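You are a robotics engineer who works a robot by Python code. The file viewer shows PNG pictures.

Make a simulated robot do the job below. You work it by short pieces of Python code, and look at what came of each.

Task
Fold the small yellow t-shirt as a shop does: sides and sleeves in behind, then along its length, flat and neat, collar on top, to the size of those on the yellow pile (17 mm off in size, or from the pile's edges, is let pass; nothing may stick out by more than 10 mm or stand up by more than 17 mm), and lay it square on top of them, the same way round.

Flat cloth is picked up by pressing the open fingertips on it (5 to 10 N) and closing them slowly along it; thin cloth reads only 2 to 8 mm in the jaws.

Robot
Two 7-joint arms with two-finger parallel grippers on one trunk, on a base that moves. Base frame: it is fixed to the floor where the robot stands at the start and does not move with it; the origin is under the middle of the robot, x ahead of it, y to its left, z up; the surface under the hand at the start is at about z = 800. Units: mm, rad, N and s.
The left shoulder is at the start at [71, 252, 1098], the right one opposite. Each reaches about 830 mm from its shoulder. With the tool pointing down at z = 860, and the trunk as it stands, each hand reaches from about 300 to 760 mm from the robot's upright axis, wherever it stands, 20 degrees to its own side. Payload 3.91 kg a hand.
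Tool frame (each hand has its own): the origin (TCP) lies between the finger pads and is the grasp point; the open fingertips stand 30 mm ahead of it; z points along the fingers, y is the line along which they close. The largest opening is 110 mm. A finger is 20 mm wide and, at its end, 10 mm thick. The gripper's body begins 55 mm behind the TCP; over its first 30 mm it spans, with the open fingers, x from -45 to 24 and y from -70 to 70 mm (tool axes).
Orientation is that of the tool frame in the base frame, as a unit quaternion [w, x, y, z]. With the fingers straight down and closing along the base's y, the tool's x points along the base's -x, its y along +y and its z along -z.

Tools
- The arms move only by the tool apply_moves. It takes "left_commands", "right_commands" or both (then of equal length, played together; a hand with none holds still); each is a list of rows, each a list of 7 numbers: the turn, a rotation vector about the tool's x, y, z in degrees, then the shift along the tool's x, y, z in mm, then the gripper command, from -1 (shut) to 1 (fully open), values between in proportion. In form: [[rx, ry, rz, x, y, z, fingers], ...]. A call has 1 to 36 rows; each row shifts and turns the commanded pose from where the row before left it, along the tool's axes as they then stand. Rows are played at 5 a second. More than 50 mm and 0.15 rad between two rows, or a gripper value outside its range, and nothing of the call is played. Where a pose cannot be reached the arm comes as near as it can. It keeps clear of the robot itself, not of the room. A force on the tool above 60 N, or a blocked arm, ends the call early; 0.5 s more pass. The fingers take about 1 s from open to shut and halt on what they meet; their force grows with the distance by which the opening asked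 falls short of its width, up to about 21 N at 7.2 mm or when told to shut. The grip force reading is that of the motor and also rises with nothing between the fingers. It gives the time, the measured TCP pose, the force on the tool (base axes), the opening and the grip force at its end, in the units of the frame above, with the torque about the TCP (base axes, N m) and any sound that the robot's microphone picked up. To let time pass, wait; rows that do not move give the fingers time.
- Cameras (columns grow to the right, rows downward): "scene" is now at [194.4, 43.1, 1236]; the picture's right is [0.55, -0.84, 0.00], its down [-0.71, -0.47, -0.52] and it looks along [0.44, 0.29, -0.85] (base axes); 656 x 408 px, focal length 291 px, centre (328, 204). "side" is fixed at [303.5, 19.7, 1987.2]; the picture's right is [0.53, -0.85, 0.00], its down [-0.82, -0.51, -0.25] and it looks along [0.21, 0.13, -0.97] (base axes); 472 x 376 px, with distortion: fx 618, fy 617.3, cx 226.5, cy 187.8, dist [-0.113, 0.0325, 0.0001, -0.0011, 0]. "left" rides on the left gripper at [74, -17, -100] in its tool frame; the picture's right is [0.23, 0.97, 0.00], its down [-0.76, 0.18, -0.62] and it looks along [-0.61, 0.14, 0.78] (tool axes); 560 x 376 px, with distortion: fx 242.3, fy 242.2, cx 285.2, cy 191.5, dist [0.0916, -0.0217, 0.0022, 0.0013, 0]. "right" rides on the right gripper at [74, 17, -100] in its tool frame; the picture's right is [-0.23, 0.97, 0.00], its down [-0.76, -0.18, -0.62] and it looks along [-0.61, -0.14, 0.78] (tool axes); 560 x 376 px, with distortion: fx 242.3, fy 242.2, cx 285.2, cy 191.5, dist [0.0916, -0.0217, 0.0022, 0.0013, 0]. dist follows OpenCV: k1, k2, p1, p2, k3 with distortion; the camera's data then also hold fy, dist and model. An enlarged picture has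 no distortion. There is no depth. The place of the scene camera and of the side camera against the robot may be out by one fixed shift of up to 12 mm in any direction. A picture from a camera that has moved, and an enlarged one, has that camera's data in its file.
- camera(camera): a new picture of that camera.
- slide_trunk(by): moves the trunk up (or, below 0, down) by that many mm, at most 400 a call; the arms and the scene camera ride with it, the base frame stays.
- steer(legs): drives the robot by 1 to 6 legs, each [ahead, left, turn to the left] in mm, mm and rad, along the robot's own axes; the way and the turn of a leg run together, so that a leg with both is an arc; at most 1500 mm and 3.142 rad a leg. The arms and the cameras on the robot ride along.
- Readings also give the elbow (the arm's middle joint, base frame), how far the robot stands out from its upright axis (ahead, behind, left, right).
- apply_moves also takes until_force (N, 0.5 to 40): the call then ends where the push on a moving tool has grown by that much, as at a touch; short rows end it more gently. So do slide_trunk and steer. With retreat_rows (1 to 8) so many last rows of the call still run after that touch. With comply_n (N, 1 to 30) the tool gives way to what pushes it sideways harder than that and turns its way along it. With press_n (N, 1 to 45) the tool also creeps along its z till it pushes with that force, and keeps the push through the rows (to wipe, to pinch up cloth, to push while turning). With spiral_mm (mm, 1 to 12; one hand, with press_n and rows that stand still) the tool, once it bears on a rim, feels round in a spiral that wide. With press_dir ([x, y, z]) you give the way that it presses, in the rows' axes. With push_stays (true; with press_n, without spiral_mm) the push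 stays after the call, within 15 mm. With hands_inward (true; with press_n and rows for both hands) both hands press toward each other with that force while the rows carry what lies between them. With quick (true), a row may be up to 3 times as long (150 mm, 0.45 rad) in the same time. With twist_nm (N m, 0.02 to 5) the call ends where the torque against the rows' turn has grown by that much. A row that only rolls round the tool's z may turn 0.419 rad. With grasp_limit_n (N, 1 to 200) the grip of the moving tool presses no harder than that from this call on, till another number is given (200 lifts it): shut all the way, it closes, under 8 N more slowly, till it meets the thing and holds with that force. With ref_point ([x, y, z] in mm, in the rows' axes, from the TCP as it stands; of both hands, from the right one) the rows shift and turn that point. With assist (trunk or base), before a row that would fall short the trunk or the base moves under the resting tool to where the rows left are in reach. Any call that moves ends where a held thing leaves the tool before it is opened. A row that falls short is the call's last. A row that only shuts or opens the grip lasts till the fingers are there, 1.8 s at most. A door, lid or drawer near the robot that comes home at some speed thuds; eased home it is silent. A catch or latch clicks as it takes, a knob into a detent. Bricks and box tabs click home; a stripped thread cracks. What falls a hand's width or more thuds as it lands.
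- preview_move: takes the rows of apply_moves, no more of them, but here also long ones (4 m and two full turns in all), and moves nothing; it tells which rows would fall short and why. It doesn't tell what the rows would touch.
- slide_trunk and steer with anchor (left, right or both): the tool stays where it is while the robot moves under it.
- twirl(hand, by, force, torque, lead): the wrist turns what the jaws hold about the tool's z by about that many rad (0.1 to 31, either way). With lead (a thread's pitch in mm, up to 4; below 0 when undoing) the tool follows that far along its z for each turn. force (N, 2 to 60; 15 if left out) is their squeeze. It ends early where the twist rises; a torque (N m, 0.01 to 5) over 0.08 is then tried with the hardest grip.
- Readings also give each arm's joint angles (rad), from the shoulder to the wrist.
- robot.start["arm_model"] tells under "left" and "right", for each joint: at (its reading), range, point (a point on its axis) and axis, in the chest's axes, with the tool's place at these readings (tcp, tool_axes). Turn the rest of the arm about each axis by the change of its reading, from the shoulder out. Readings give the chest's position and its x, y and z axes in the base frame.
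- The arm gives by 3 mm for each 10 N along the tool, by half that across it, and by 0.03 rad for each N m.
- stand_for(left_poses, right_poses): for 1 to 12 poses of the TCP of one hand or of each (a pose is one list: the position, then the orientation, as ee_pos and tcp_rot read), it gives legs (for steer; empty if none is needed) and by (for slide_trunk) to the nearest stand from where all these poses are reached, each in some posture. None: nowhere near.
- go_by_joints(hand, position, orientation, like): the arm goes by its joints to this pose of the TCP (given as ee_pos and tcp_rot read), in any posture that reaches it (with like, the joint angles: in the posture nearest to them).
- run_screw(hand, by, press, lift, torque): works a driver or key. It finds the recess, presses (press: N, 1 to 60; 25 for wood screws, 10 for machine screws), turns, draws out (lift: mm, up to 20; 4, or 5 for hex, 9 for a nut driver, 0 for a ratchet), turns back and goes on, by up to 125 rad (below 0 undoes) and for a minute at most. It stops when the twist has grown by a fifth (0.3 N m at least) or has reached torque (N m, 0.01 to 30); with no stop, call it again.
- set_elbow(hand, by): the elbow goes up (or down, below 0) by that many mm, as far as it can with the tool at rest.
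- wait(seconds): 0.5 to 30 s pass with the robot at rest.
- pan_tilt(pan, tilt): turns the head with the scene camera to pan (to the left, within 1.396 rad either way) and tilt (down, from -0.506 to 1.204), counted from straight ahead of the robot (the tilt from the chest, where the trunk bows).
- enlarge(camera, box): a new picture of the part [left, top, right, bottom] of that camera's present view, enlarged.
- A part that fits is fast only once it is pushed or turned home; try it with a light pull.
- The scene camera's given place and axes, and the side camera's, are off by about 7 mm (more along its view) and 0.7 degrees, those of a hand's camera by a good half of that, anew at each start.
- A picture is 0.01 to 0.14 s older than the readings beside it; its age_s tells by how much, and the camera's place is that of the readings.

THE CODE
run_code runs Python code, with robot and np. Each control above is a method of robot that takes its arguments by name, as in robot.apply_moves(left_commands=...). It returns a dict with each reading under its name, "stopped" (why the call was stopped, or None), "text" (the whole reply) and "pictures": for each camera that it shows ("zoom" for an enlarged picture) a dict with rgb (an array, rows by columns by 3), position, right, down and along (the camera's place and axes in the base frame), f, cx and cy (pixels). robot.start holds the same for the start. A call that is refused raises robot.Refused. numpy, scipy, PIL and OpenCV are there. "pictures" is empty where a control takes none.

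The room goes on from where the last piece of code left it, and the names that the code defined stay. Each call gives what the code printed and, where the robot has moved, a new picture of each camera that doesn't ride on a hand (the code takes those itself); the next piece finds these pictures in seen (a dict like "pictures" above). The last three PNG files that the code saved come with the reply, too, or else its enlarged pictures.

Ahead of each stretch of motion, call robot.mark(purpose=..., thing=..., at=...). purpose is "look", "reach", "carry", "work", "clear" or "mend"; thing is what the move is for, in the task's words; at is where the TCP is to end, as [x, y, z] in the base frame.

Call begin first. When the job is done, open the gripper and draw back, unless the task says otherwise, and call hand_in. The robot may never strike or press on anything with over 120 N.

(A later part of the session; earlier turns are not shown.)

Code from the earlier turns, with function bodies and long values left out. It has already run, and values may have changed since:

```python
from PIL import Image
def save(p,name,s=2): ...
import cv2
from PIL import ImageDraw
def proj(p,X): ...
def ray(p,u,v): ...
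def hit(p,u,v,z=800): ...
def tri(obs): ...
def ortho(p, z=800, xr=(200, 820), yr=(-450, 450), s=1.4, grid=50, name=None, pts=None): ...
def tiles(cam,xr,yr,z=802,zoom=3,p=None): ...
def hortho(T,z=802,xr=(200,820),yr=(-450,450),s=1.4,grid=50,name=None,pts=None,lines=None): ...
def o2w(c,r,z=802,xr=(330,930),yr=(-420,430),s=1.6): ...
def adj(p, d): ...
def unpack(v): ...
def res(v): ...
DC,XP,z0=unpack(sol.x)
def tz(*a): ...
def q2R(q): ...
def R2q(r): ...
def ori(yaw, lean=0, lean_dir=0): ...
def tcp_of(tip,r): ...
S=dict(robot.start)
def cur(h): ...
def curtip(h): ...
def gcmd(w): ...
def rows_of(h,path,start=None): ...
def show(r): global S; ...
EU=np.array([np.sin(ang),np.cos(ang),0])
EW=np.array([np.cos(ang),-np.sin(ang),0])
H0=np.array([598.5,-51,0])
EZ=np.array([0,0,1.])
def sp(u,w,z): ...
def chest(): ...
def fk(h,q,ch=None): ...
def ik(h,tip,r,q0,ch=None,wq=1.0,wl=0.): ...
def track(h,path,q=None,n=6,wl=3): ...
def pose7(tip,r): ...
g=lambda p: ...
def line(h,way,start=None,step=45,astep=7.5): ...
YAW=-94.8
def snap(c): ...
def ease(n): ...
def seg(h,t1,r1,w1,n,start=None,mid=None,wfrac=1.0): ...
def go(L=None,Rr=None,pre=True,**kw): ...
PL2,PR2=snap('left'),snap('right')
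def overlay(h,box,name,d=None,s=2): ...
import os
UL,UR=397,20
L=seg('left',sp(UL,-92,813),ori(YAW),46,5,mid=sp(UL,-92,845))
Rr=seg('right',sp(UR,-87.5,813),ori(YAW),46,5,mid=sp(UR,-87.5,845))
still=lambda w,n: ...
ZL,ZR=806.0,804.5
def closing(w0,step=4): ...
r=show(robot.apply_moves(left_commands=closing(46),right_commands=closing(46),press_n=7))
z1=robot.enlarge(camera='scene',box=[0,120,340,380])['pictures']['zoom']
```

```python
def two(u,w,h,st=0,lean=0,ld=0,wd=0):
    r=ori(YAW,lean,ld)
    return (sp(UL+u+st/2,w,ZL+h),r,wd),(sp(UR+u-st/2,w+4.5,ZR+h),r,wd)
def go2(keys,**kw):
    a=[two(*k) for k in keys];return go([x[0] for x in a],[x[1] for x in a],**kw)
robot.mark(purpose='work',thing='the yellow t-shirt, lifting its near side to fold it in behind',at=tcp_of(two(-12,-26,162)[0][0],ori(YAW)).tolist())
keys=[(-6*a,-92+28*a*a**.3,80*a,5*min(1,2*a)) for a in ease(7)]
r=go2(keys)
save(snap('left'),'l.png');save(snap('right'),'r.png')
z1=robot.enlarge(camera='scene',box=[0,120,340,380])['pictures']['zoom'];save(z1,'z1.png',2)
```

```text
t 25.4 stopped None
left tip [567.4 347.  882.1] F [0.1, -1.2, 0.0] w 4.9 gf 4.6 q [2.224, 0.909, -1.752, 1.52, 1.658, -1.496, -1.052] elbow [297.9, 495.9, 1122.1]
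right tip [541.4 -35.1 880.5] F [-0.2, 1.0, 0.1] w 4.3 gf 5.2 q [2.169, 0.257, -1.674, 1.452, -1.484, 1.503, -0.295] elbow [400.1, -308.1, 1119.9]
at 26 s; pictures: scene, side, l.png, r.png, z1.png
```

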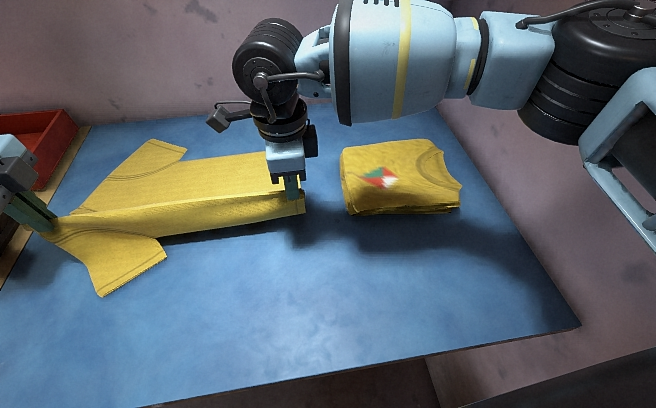

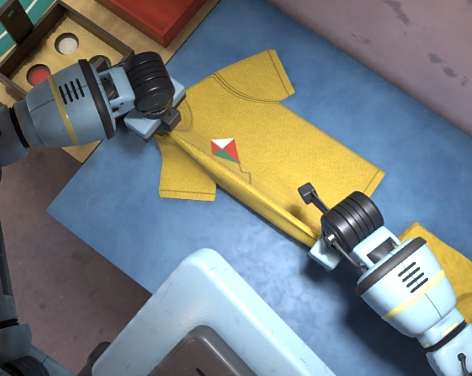

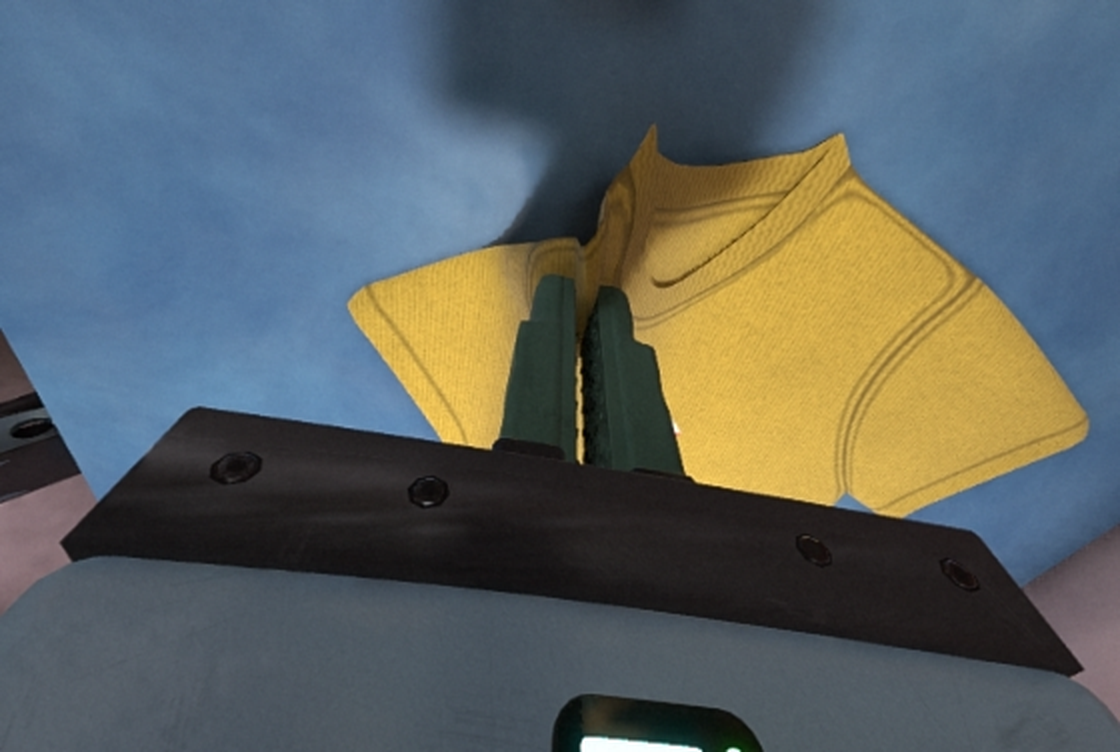

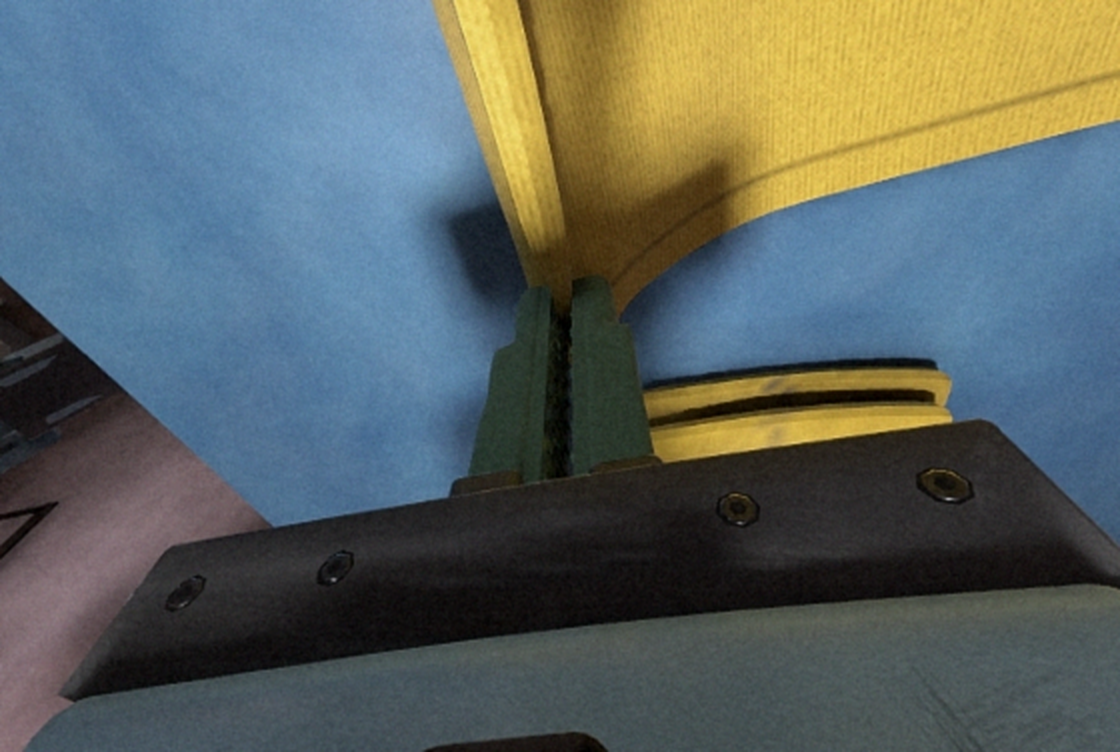

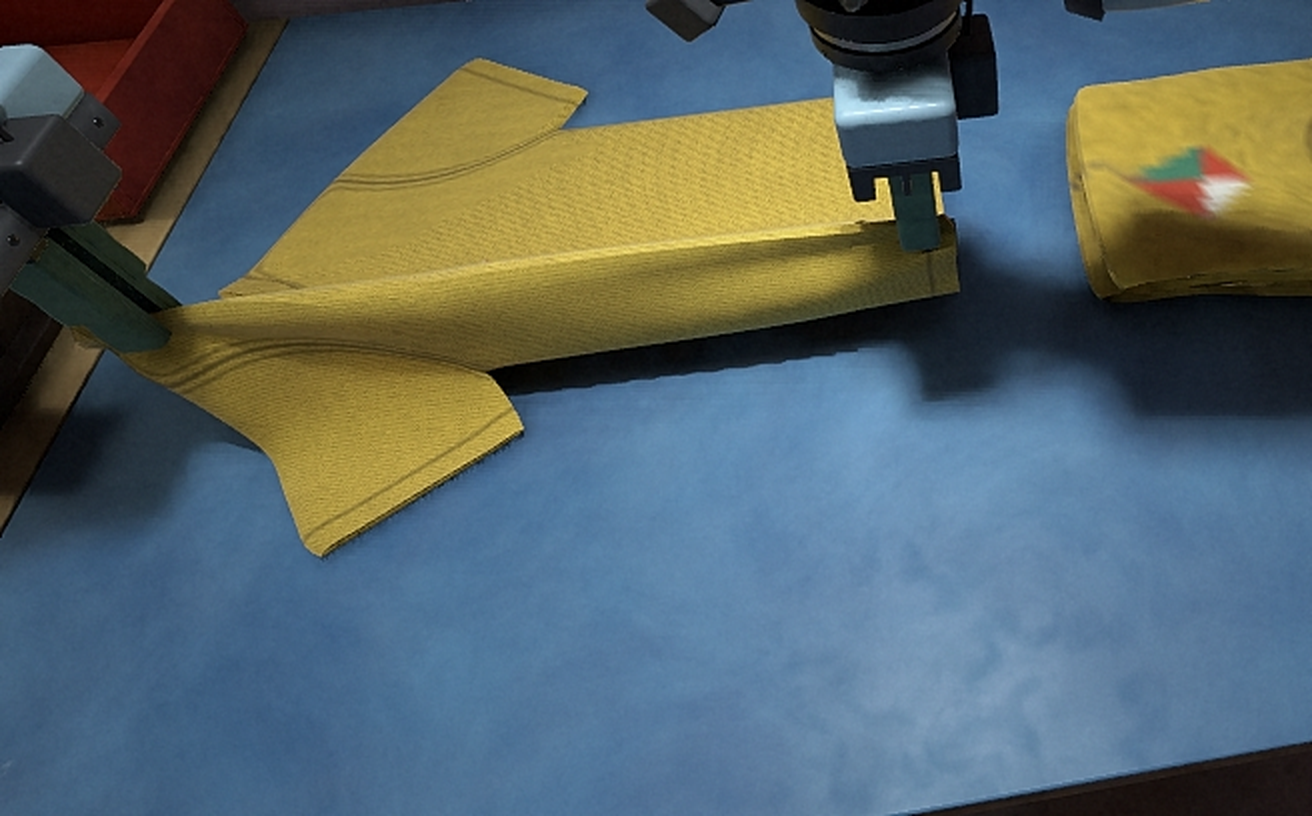

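```python
keys=[(-6-8*a,-64+40*a,76+90*a,5.5) for a in ease(7)]
r=go2(keys)
save(snap('left'),'l.png');save(snap('right'),'r.png')
z1=robot.enlarge(camera='scene',box=[0,60,340,320])['pictures']['zoom'];save(z1,'z1.png',2)
```

```text
t 27.8 stopped None
left tip [606.9 335.  972.4] F [0.3, -0.7, -0.3] w 4.9 gf 4.6 q [2.342, 0.757, -1.7, 1.278, 1.728, -1.665, -1.14] elbow [325.9, 459.0, 1159.0]
right tip [578.4 -45.8 970.9] F [0.1, 0.5, -0.2] w 4.3 gf 5.4 q [2.286, 0.218, -1.592, 1.251, -1.4, 1.646, -0.454] elbow [397.1, -294.9, 1161.0]
at 28 s; pictures: scene, side, l.png, r.png, z1.png
```

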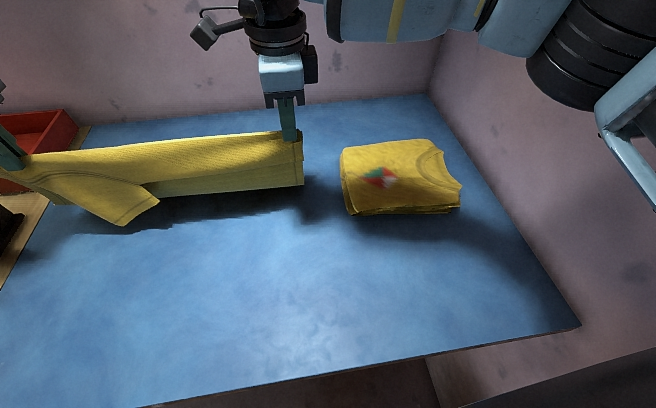

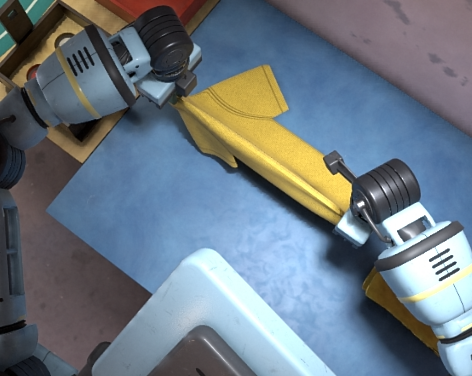

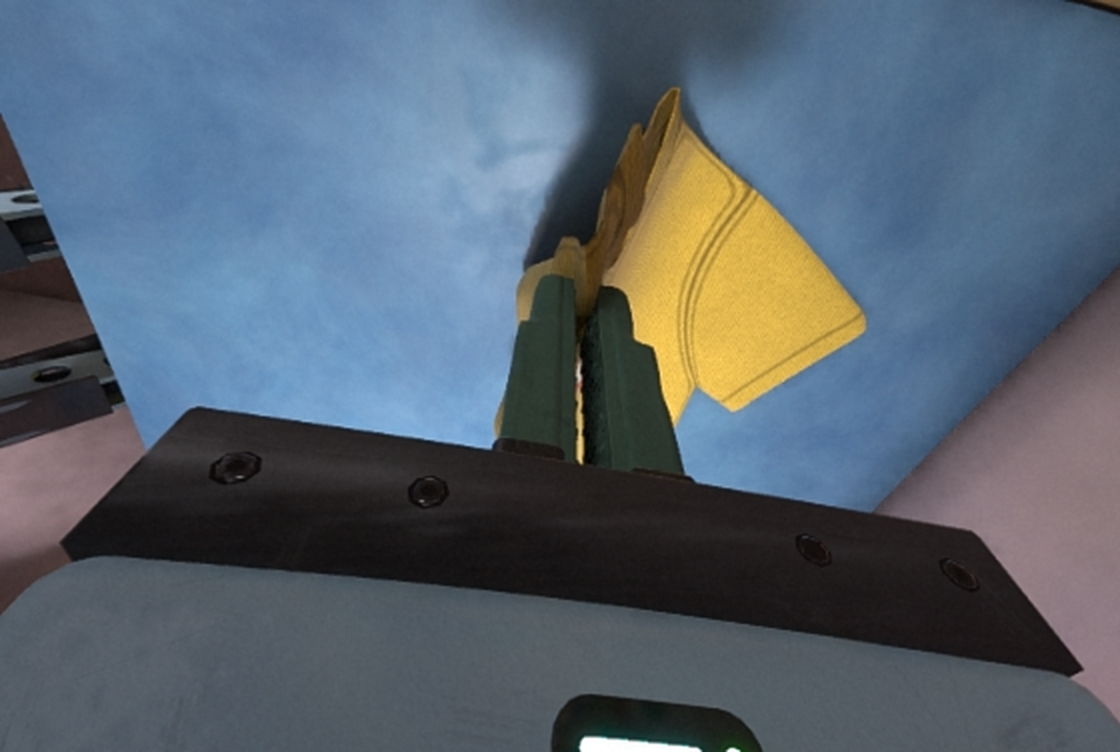

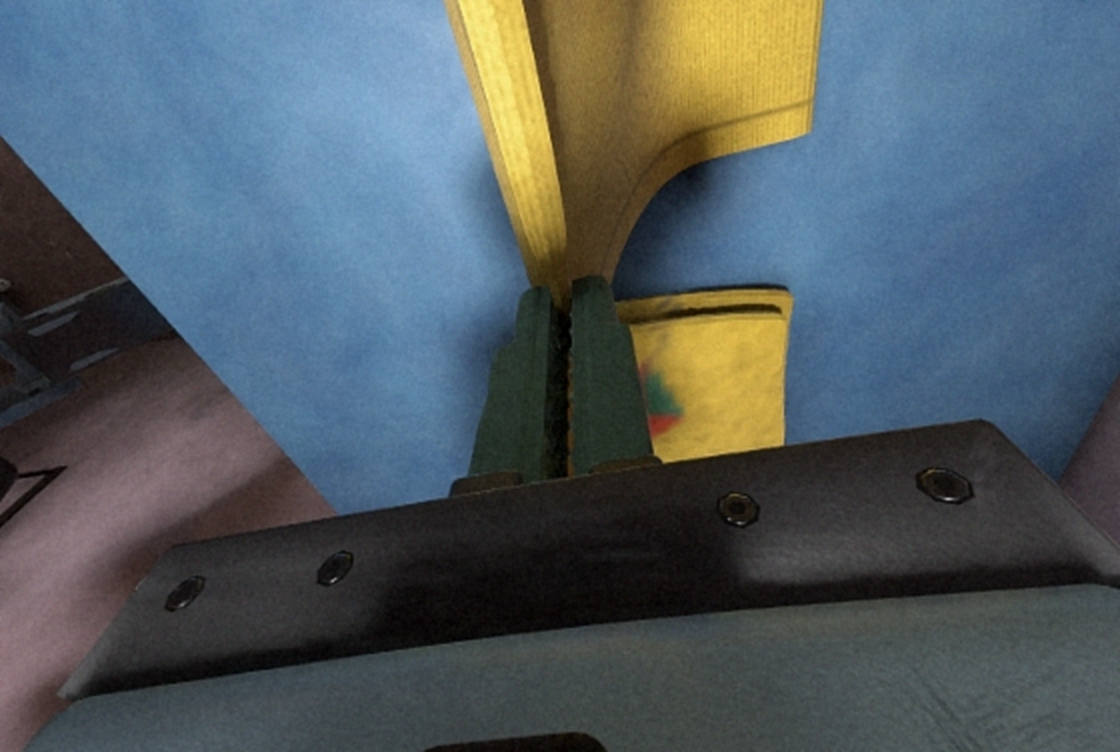

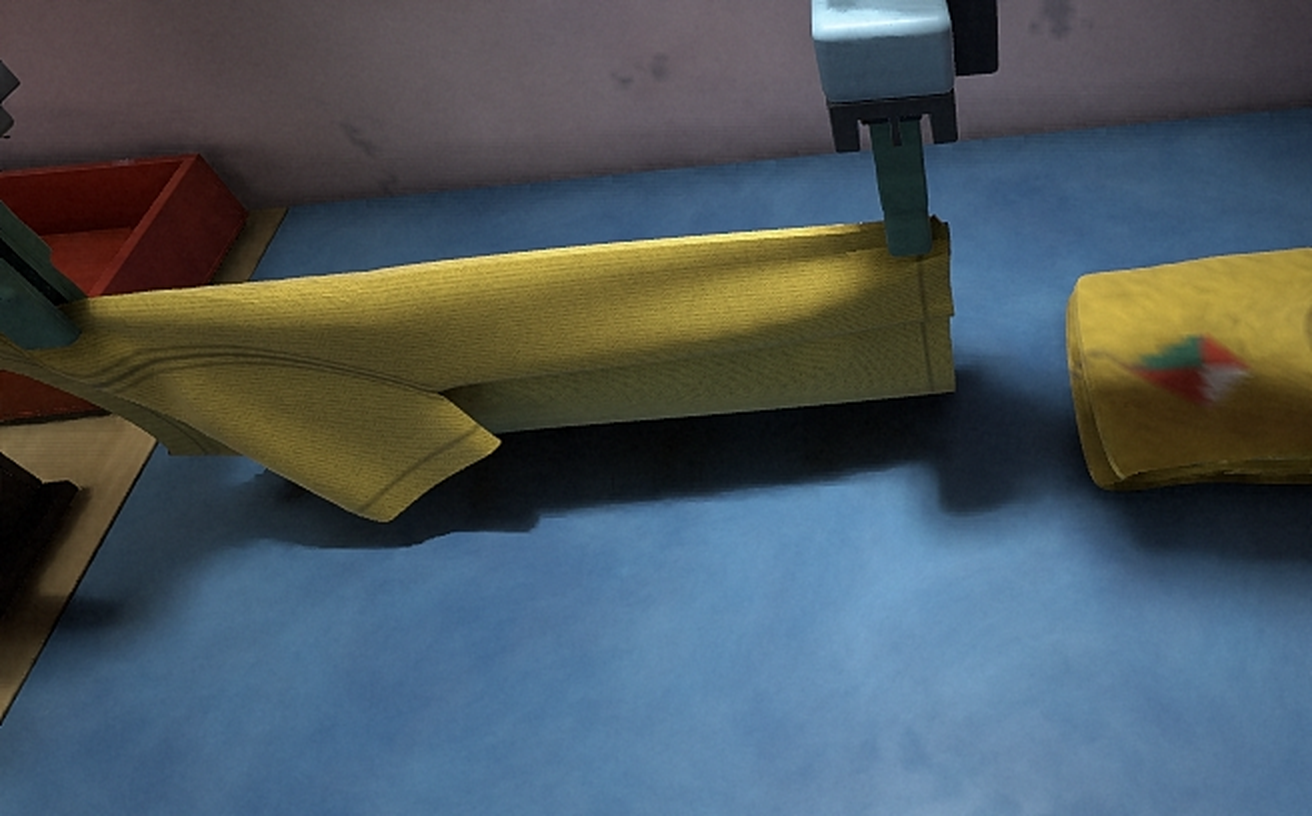

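```python
z3=robot.enlarge(camera='side',box=[150,60,310,188])['pictures']['zoom'];save(g(z3),'z3.png',2)
ZA,ZB=adj(z1,DC['scene']),adj(z3,DC['side'])
```

```text
at 28 s; pictures: z3.png
```

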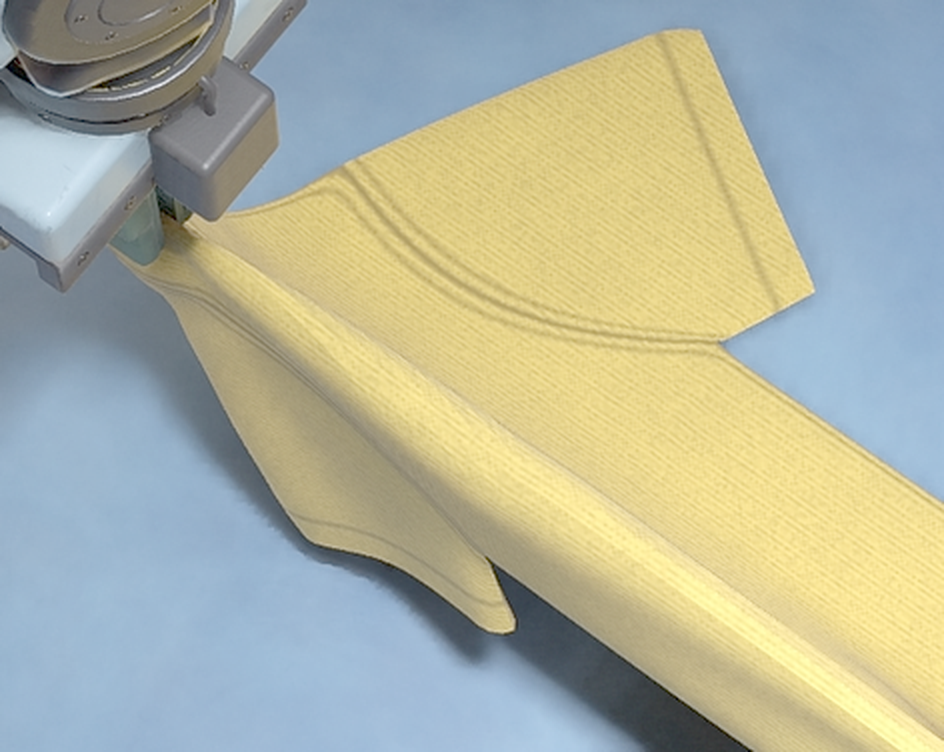

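```python
def uw(X): d=np.asarray(X)-H0; return np.array([d@EU,d@EW,X[2]]).round(1)
for n,a,b in[('tip',(387,520),(314,543)),('low corner',(500,442),(513,631)),('underarm',(443,392),(487,558))]:
    X,e=tri([(ZA,a[0]/2,a[1]/2),(ZB,b[0]/2,b[1]/2)]);print(n,uw(X),np.round(e,1))
print(uw(curtip('left')),uw(curtip('right')))
print('far tip',uw(hit(ZB,700/2,30/2,804)),'far underarm',uw(hit(ZB,720/2,343/2,804)))
```

```text
tip [311.7 -42.1 835. ] [1.1 1.1]
low corner [231.3 -38.3 882.8] [1.6 1.6]
underarm [245.7 -31.8 916.7] [2.4 2.4]
[385.3 -23.9 972.4] [  3.5 -20.5 970.9]
far tip [324.9 199.8 804. ] far underarm [249.8 107.3 804. ]
at 28 s; pictures: none, as the robot has not moved
```

```python
from scipy.interpolate import PchipInterpolator
def curve(K,n):
    K=np.array(K,float);d=np.r_[0,np.cumsum(np.linalg.norm(np.diff(K[:,:3],axis=0),axis=1))];f=PchipInterpolator(d/d[-1],K,axis=0)
    return [tuple(f(a)) for a in ease(n)]
K=[(-14,-24,166,5.5,0),(-18,-38,136,6,12),(-18,-80,112,6,22),(-18,-135,62,6,28),(-18,-175,26,6,30),(-18,-200,7,6,30)]
keys=[(*k,175.2) for k in curve(K,20)]
robot.mark(purpose='work',thing='the yellow t-shirt, laying its near side and sleeve in behind',at=tcp_of(two(*keys[-1])[0][0],ori(YAW,30,175.2)).tolist())
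r=go2(keys)
save(snap('left'),'l.png');save(snap('right'),'r.png')
z1=robot.enlarge(camera='scene',box=[0,140,340,408])['pictures']['zoom'];save(z1,'z1.png',2)
```

```text
t 32.5 stopped None
left tip [430.9 346.4 812.4] F [0.8, -1.1, 0.4] w 4.9 gf 4.1 q [2.049, 1.482, -1.904, 2.405, 0.817, -1.025, -0.513] elbow [127.8, 580.9, 1086.0]
right tip [403.6 -35.2 811.9] F [-0.8, -0.4, 0.1] w 4.3 gf 4.5 q [2.138, 0.218, -1.946, 2.243, -2.203, 1.557, 0.635] elbow [401.9, -297.0, 1103.1]
at 32 s; pictures: scene, side, l.png, r.png, z1.png
```

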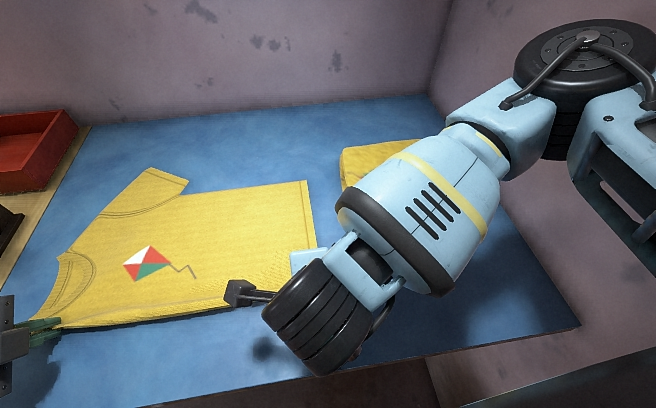

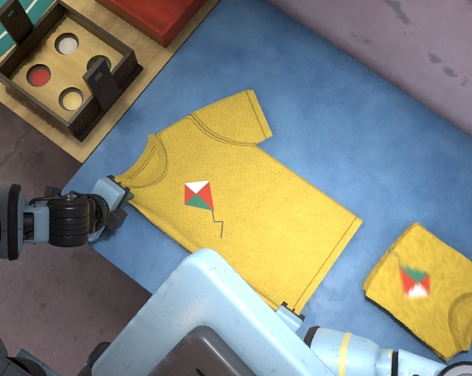

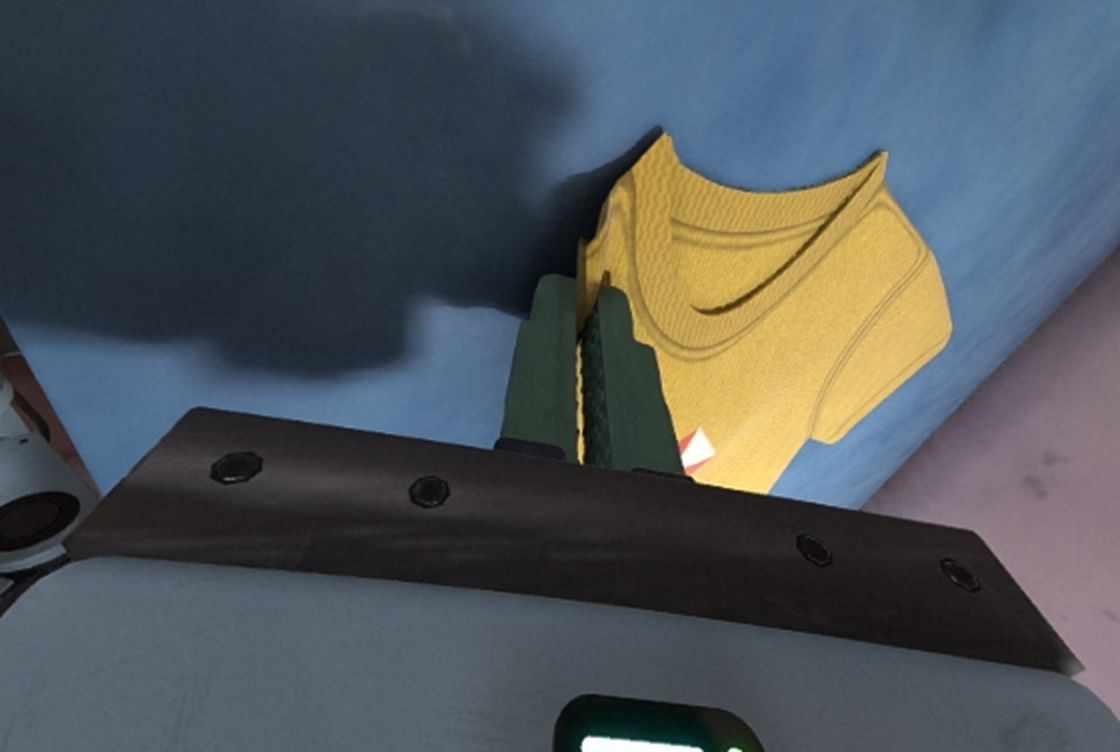

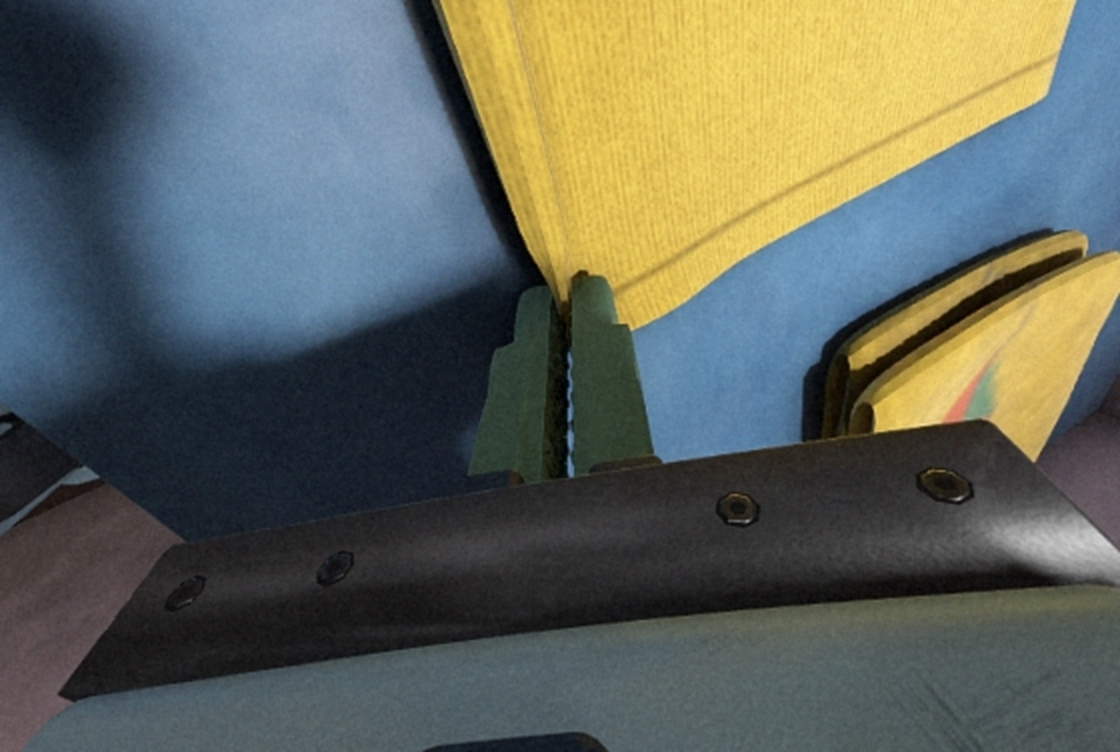

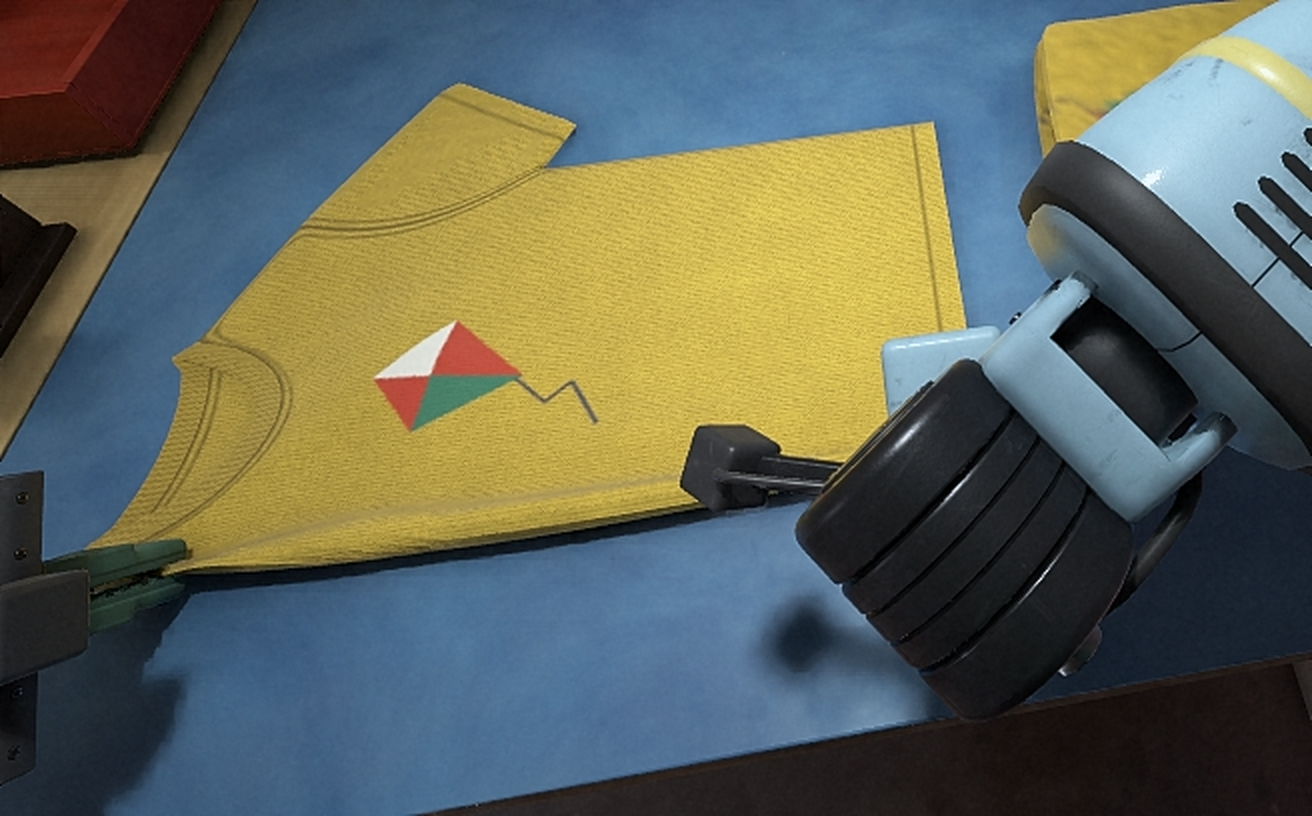

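```python
robot.mark(purpose='clear',thing='the yellow t-shirt, letting go of the near fold',at=tcp_of(two(-18,-190,85)[0][0],ori(YAW)).tolist())
keys=[(-18,-200,7,1,30,175.2,0),(-18,-200,8,1,30,175.2,18),(-18,-205,9,1,30,175.2,18),(-18,-214,13,1,30,175.2,18),(-18,-224,22,1,29,175.2,18),(-18,-230,38,1,25,175.2,22),(-18,-226,58,1,19,175.2,30),(-18,-210,75,1,13,175.2,38),(-18,-185,86,1,7,175.2,46),(-18,-160,90,1,3,175.2,46)]
r=go2(keys)
save(snap('left'),'l.png');save(snap('right'),'r.png')
z1=robot.enlarge(camera='scene',box=[0,140,340,408])['pictures']['zoom'];save(z1,'z1.png',2)
```

```text
t 35.1 stopped None
left tip [471.1 340.8 896.6] F [0.1, 0.2, 0.0] w 46.2 gf 0.0 q [2.29, 1.164, -1.752, 1.99, 1.607, -1.499, -0.836] elbow [227.9, 546.1, 1124.0]
right tip [442.8 -36.9 894.3] F [-0.7, -0.2, -0.1] w 45.9 gf 0.0 q [2.203, 0.36, -1.642, 1.904, -1.538, 1.511, 0.058] elbow [390.9, -341.1, 1131.0]
at 35 s; pictures: scene, side, l.png, r.png, z1.png
```

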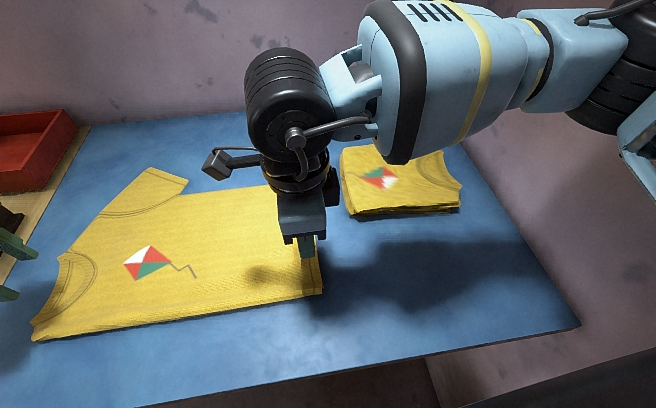

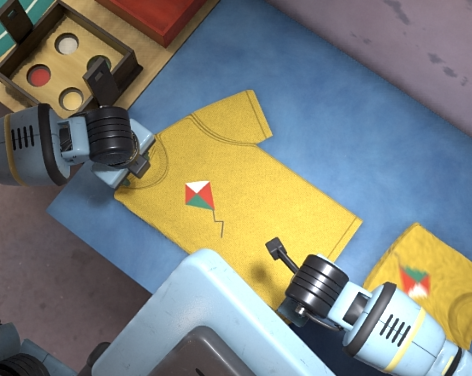

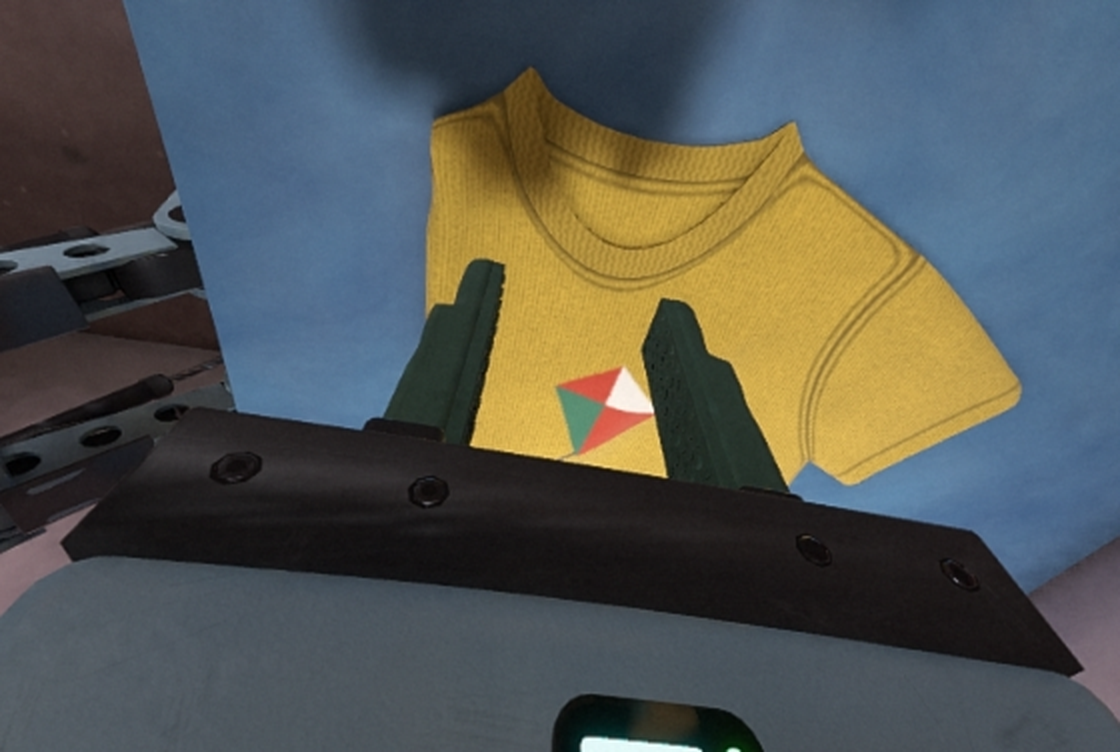

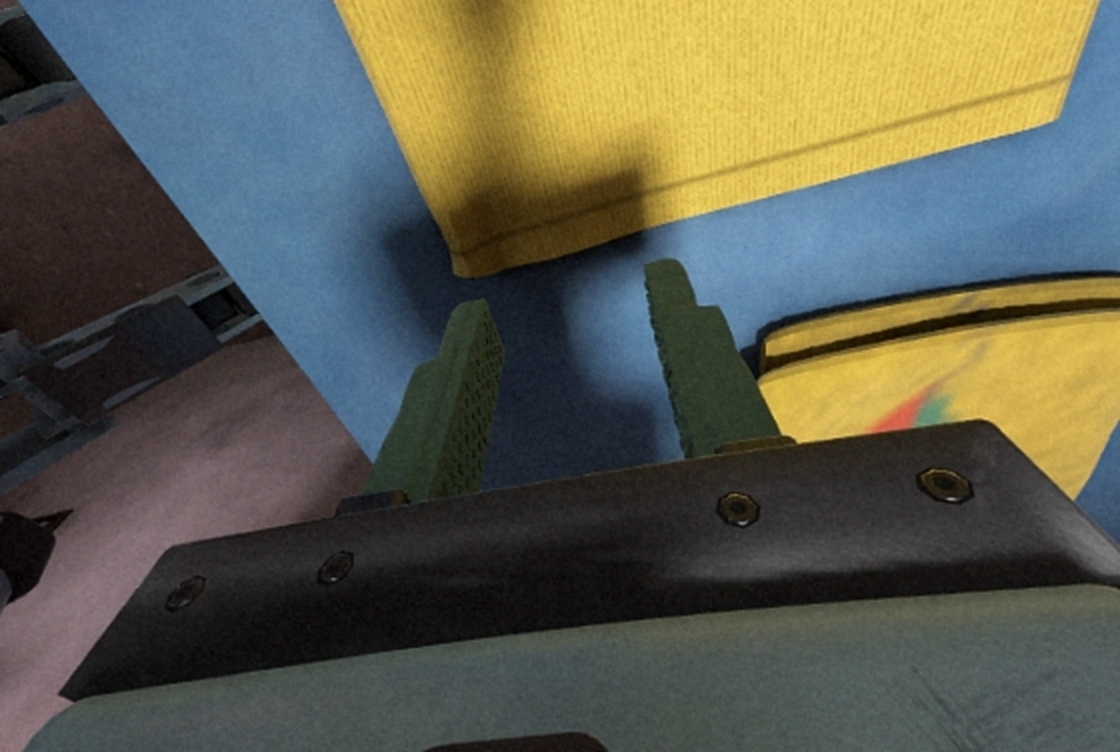

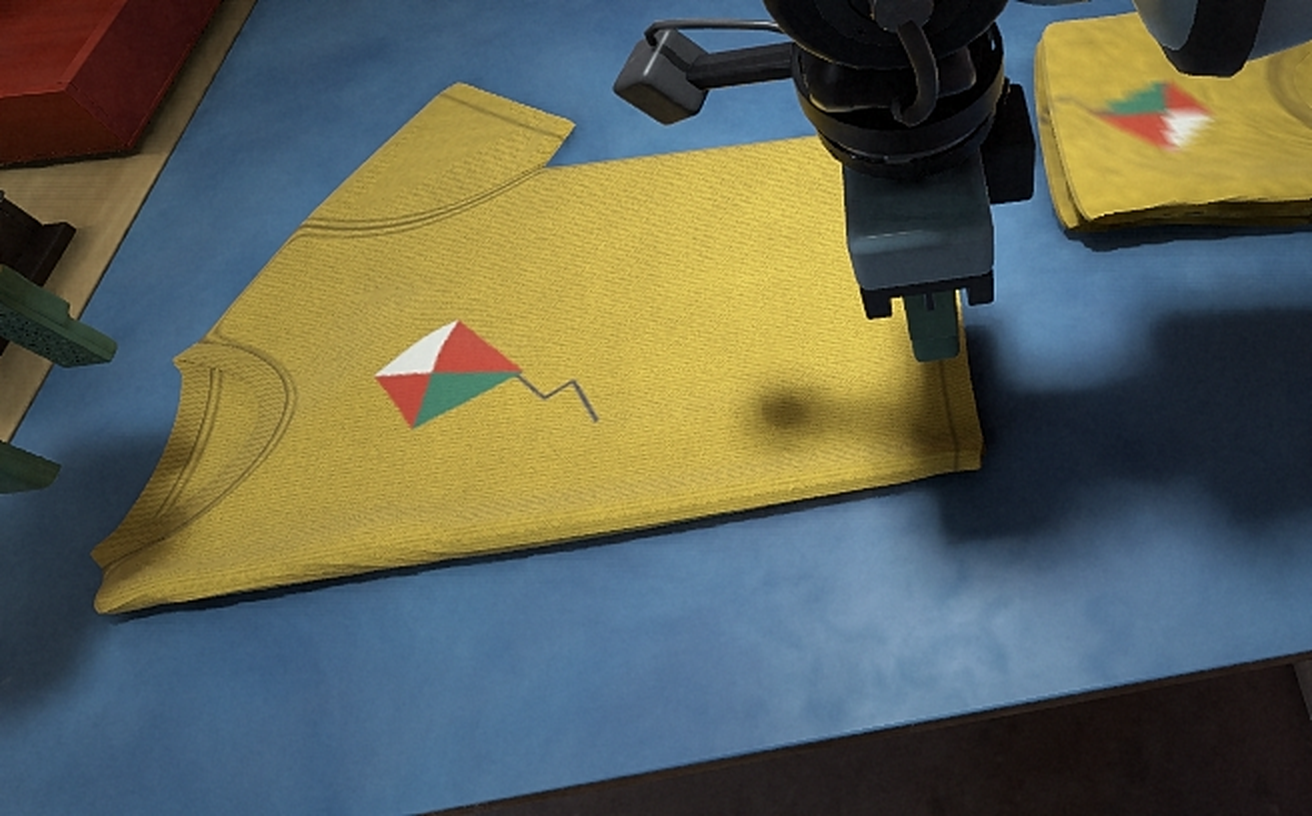

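```python
def uortho(T,z=806,ur=(-60,470),wr=(-260,160),s=2.2,grid=20,name=None,fr=None,pts=None,lines=None,gam=1):
    O_,A,B=fr or (H0,EU,EW)
    H=int((wr[1]-wr[0])*s);W=int((ur[1]-ur[0])*s)
    ws_=wr[1]-(np.arange(H)+.5)/s; us=ur[1]-(np.arange(W)+.5)/s
    X=O_+ws_[:,None,None]*B+us[None,:,None]*A+z*EZ
    acc=np.zeros((H,W,3));ws=np.zeros((H,W))
    for p in T:
        uv=proj(p,X).astype(np.float32);h,w=p['rgb'].shape[:2]
        wt=np.clip(np.minimum(np.minimum(uv[...,0],w-1-uv[...,0]),np.minimum(uv[...,1],h-1-uv[...,1])),0,30)
        acc+=cv2.remap(np.ascontiguousarray(p['rgb']),uv[...,0],uv[...,1],cv2.INTER_LINEAR)*wt[...,None];ws+=wt
    im=(255*(acc/np.maximum(ws,1e-6)[...,None]/255)**gam).astype(np.uint8)
    I=Image.fromarray(im);D=ImageDraw.Draw(I,'RGBA');f=lambda q:((ur[1]-q[0])*s,(wr[1]-q[1])*s)
    for x in range(int(np.ceil(wr[0]/grid))*grid,int(wr[1]),grid):
        r=(wr[1]-x)*s;D.line([(0,r),(W,r)],fill=(255,255,255,50));D.text((2,r),str(x),fill=(255,255,255,255))
    for y in range(int(np.ceil(ur[0]/grid))*grid,int(ur[1]),grid):
        c=(ur[1]-y)*s;D.line([(c,0),(c,H)],fill=(255,255,255,50));D.text((c+2,2),str(y),fill=(255,255,255,255))
    for q in(pts or []): c,r=f(q);D.ellipse([c-3,r-3,c+3,r+3],outline=(255,0,0,255))
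    for L in(lines or []): D.line([f(q) for q in L],fill=(255,0,0,200))
    if name: I.save(name)
    return im
def grab(c,xr=(350,780),yr=(-110,420),zoom=2.5,z=806): return [adj(p,DC[c]) for p in tiles(c,xr,yr,z=z,zoom=zoom)]
Ts=grab('side');Tc=grab('scene')
uortho(Ts,name='a1.png');uortho(Tc,name='a2.png')
a=uortho([adj(snap('left'),DC['left'])],ur=(200,470),gam=.8);b=uortho([adj(snap('right'),DC['right'])],ur=(-60,200),gam=.8)
uortho([adj(snap('left'),DC['left'])],ur=(200,470),name='t1.png',gam=.8);uortho([adj(snap('right'),DC['right'])],ur=(-60,200),name='t2.png',gam=.8)
Image.fromarray(np.hstack([np.array(Image.open('t1.png')),np.array(Image.open('t2.png'))])).save('a3.png');os.remove('t1.png');os.remove('t2.png')
```

```text
at 35 s; pictures: a1.png, a2.png, a3.png
```

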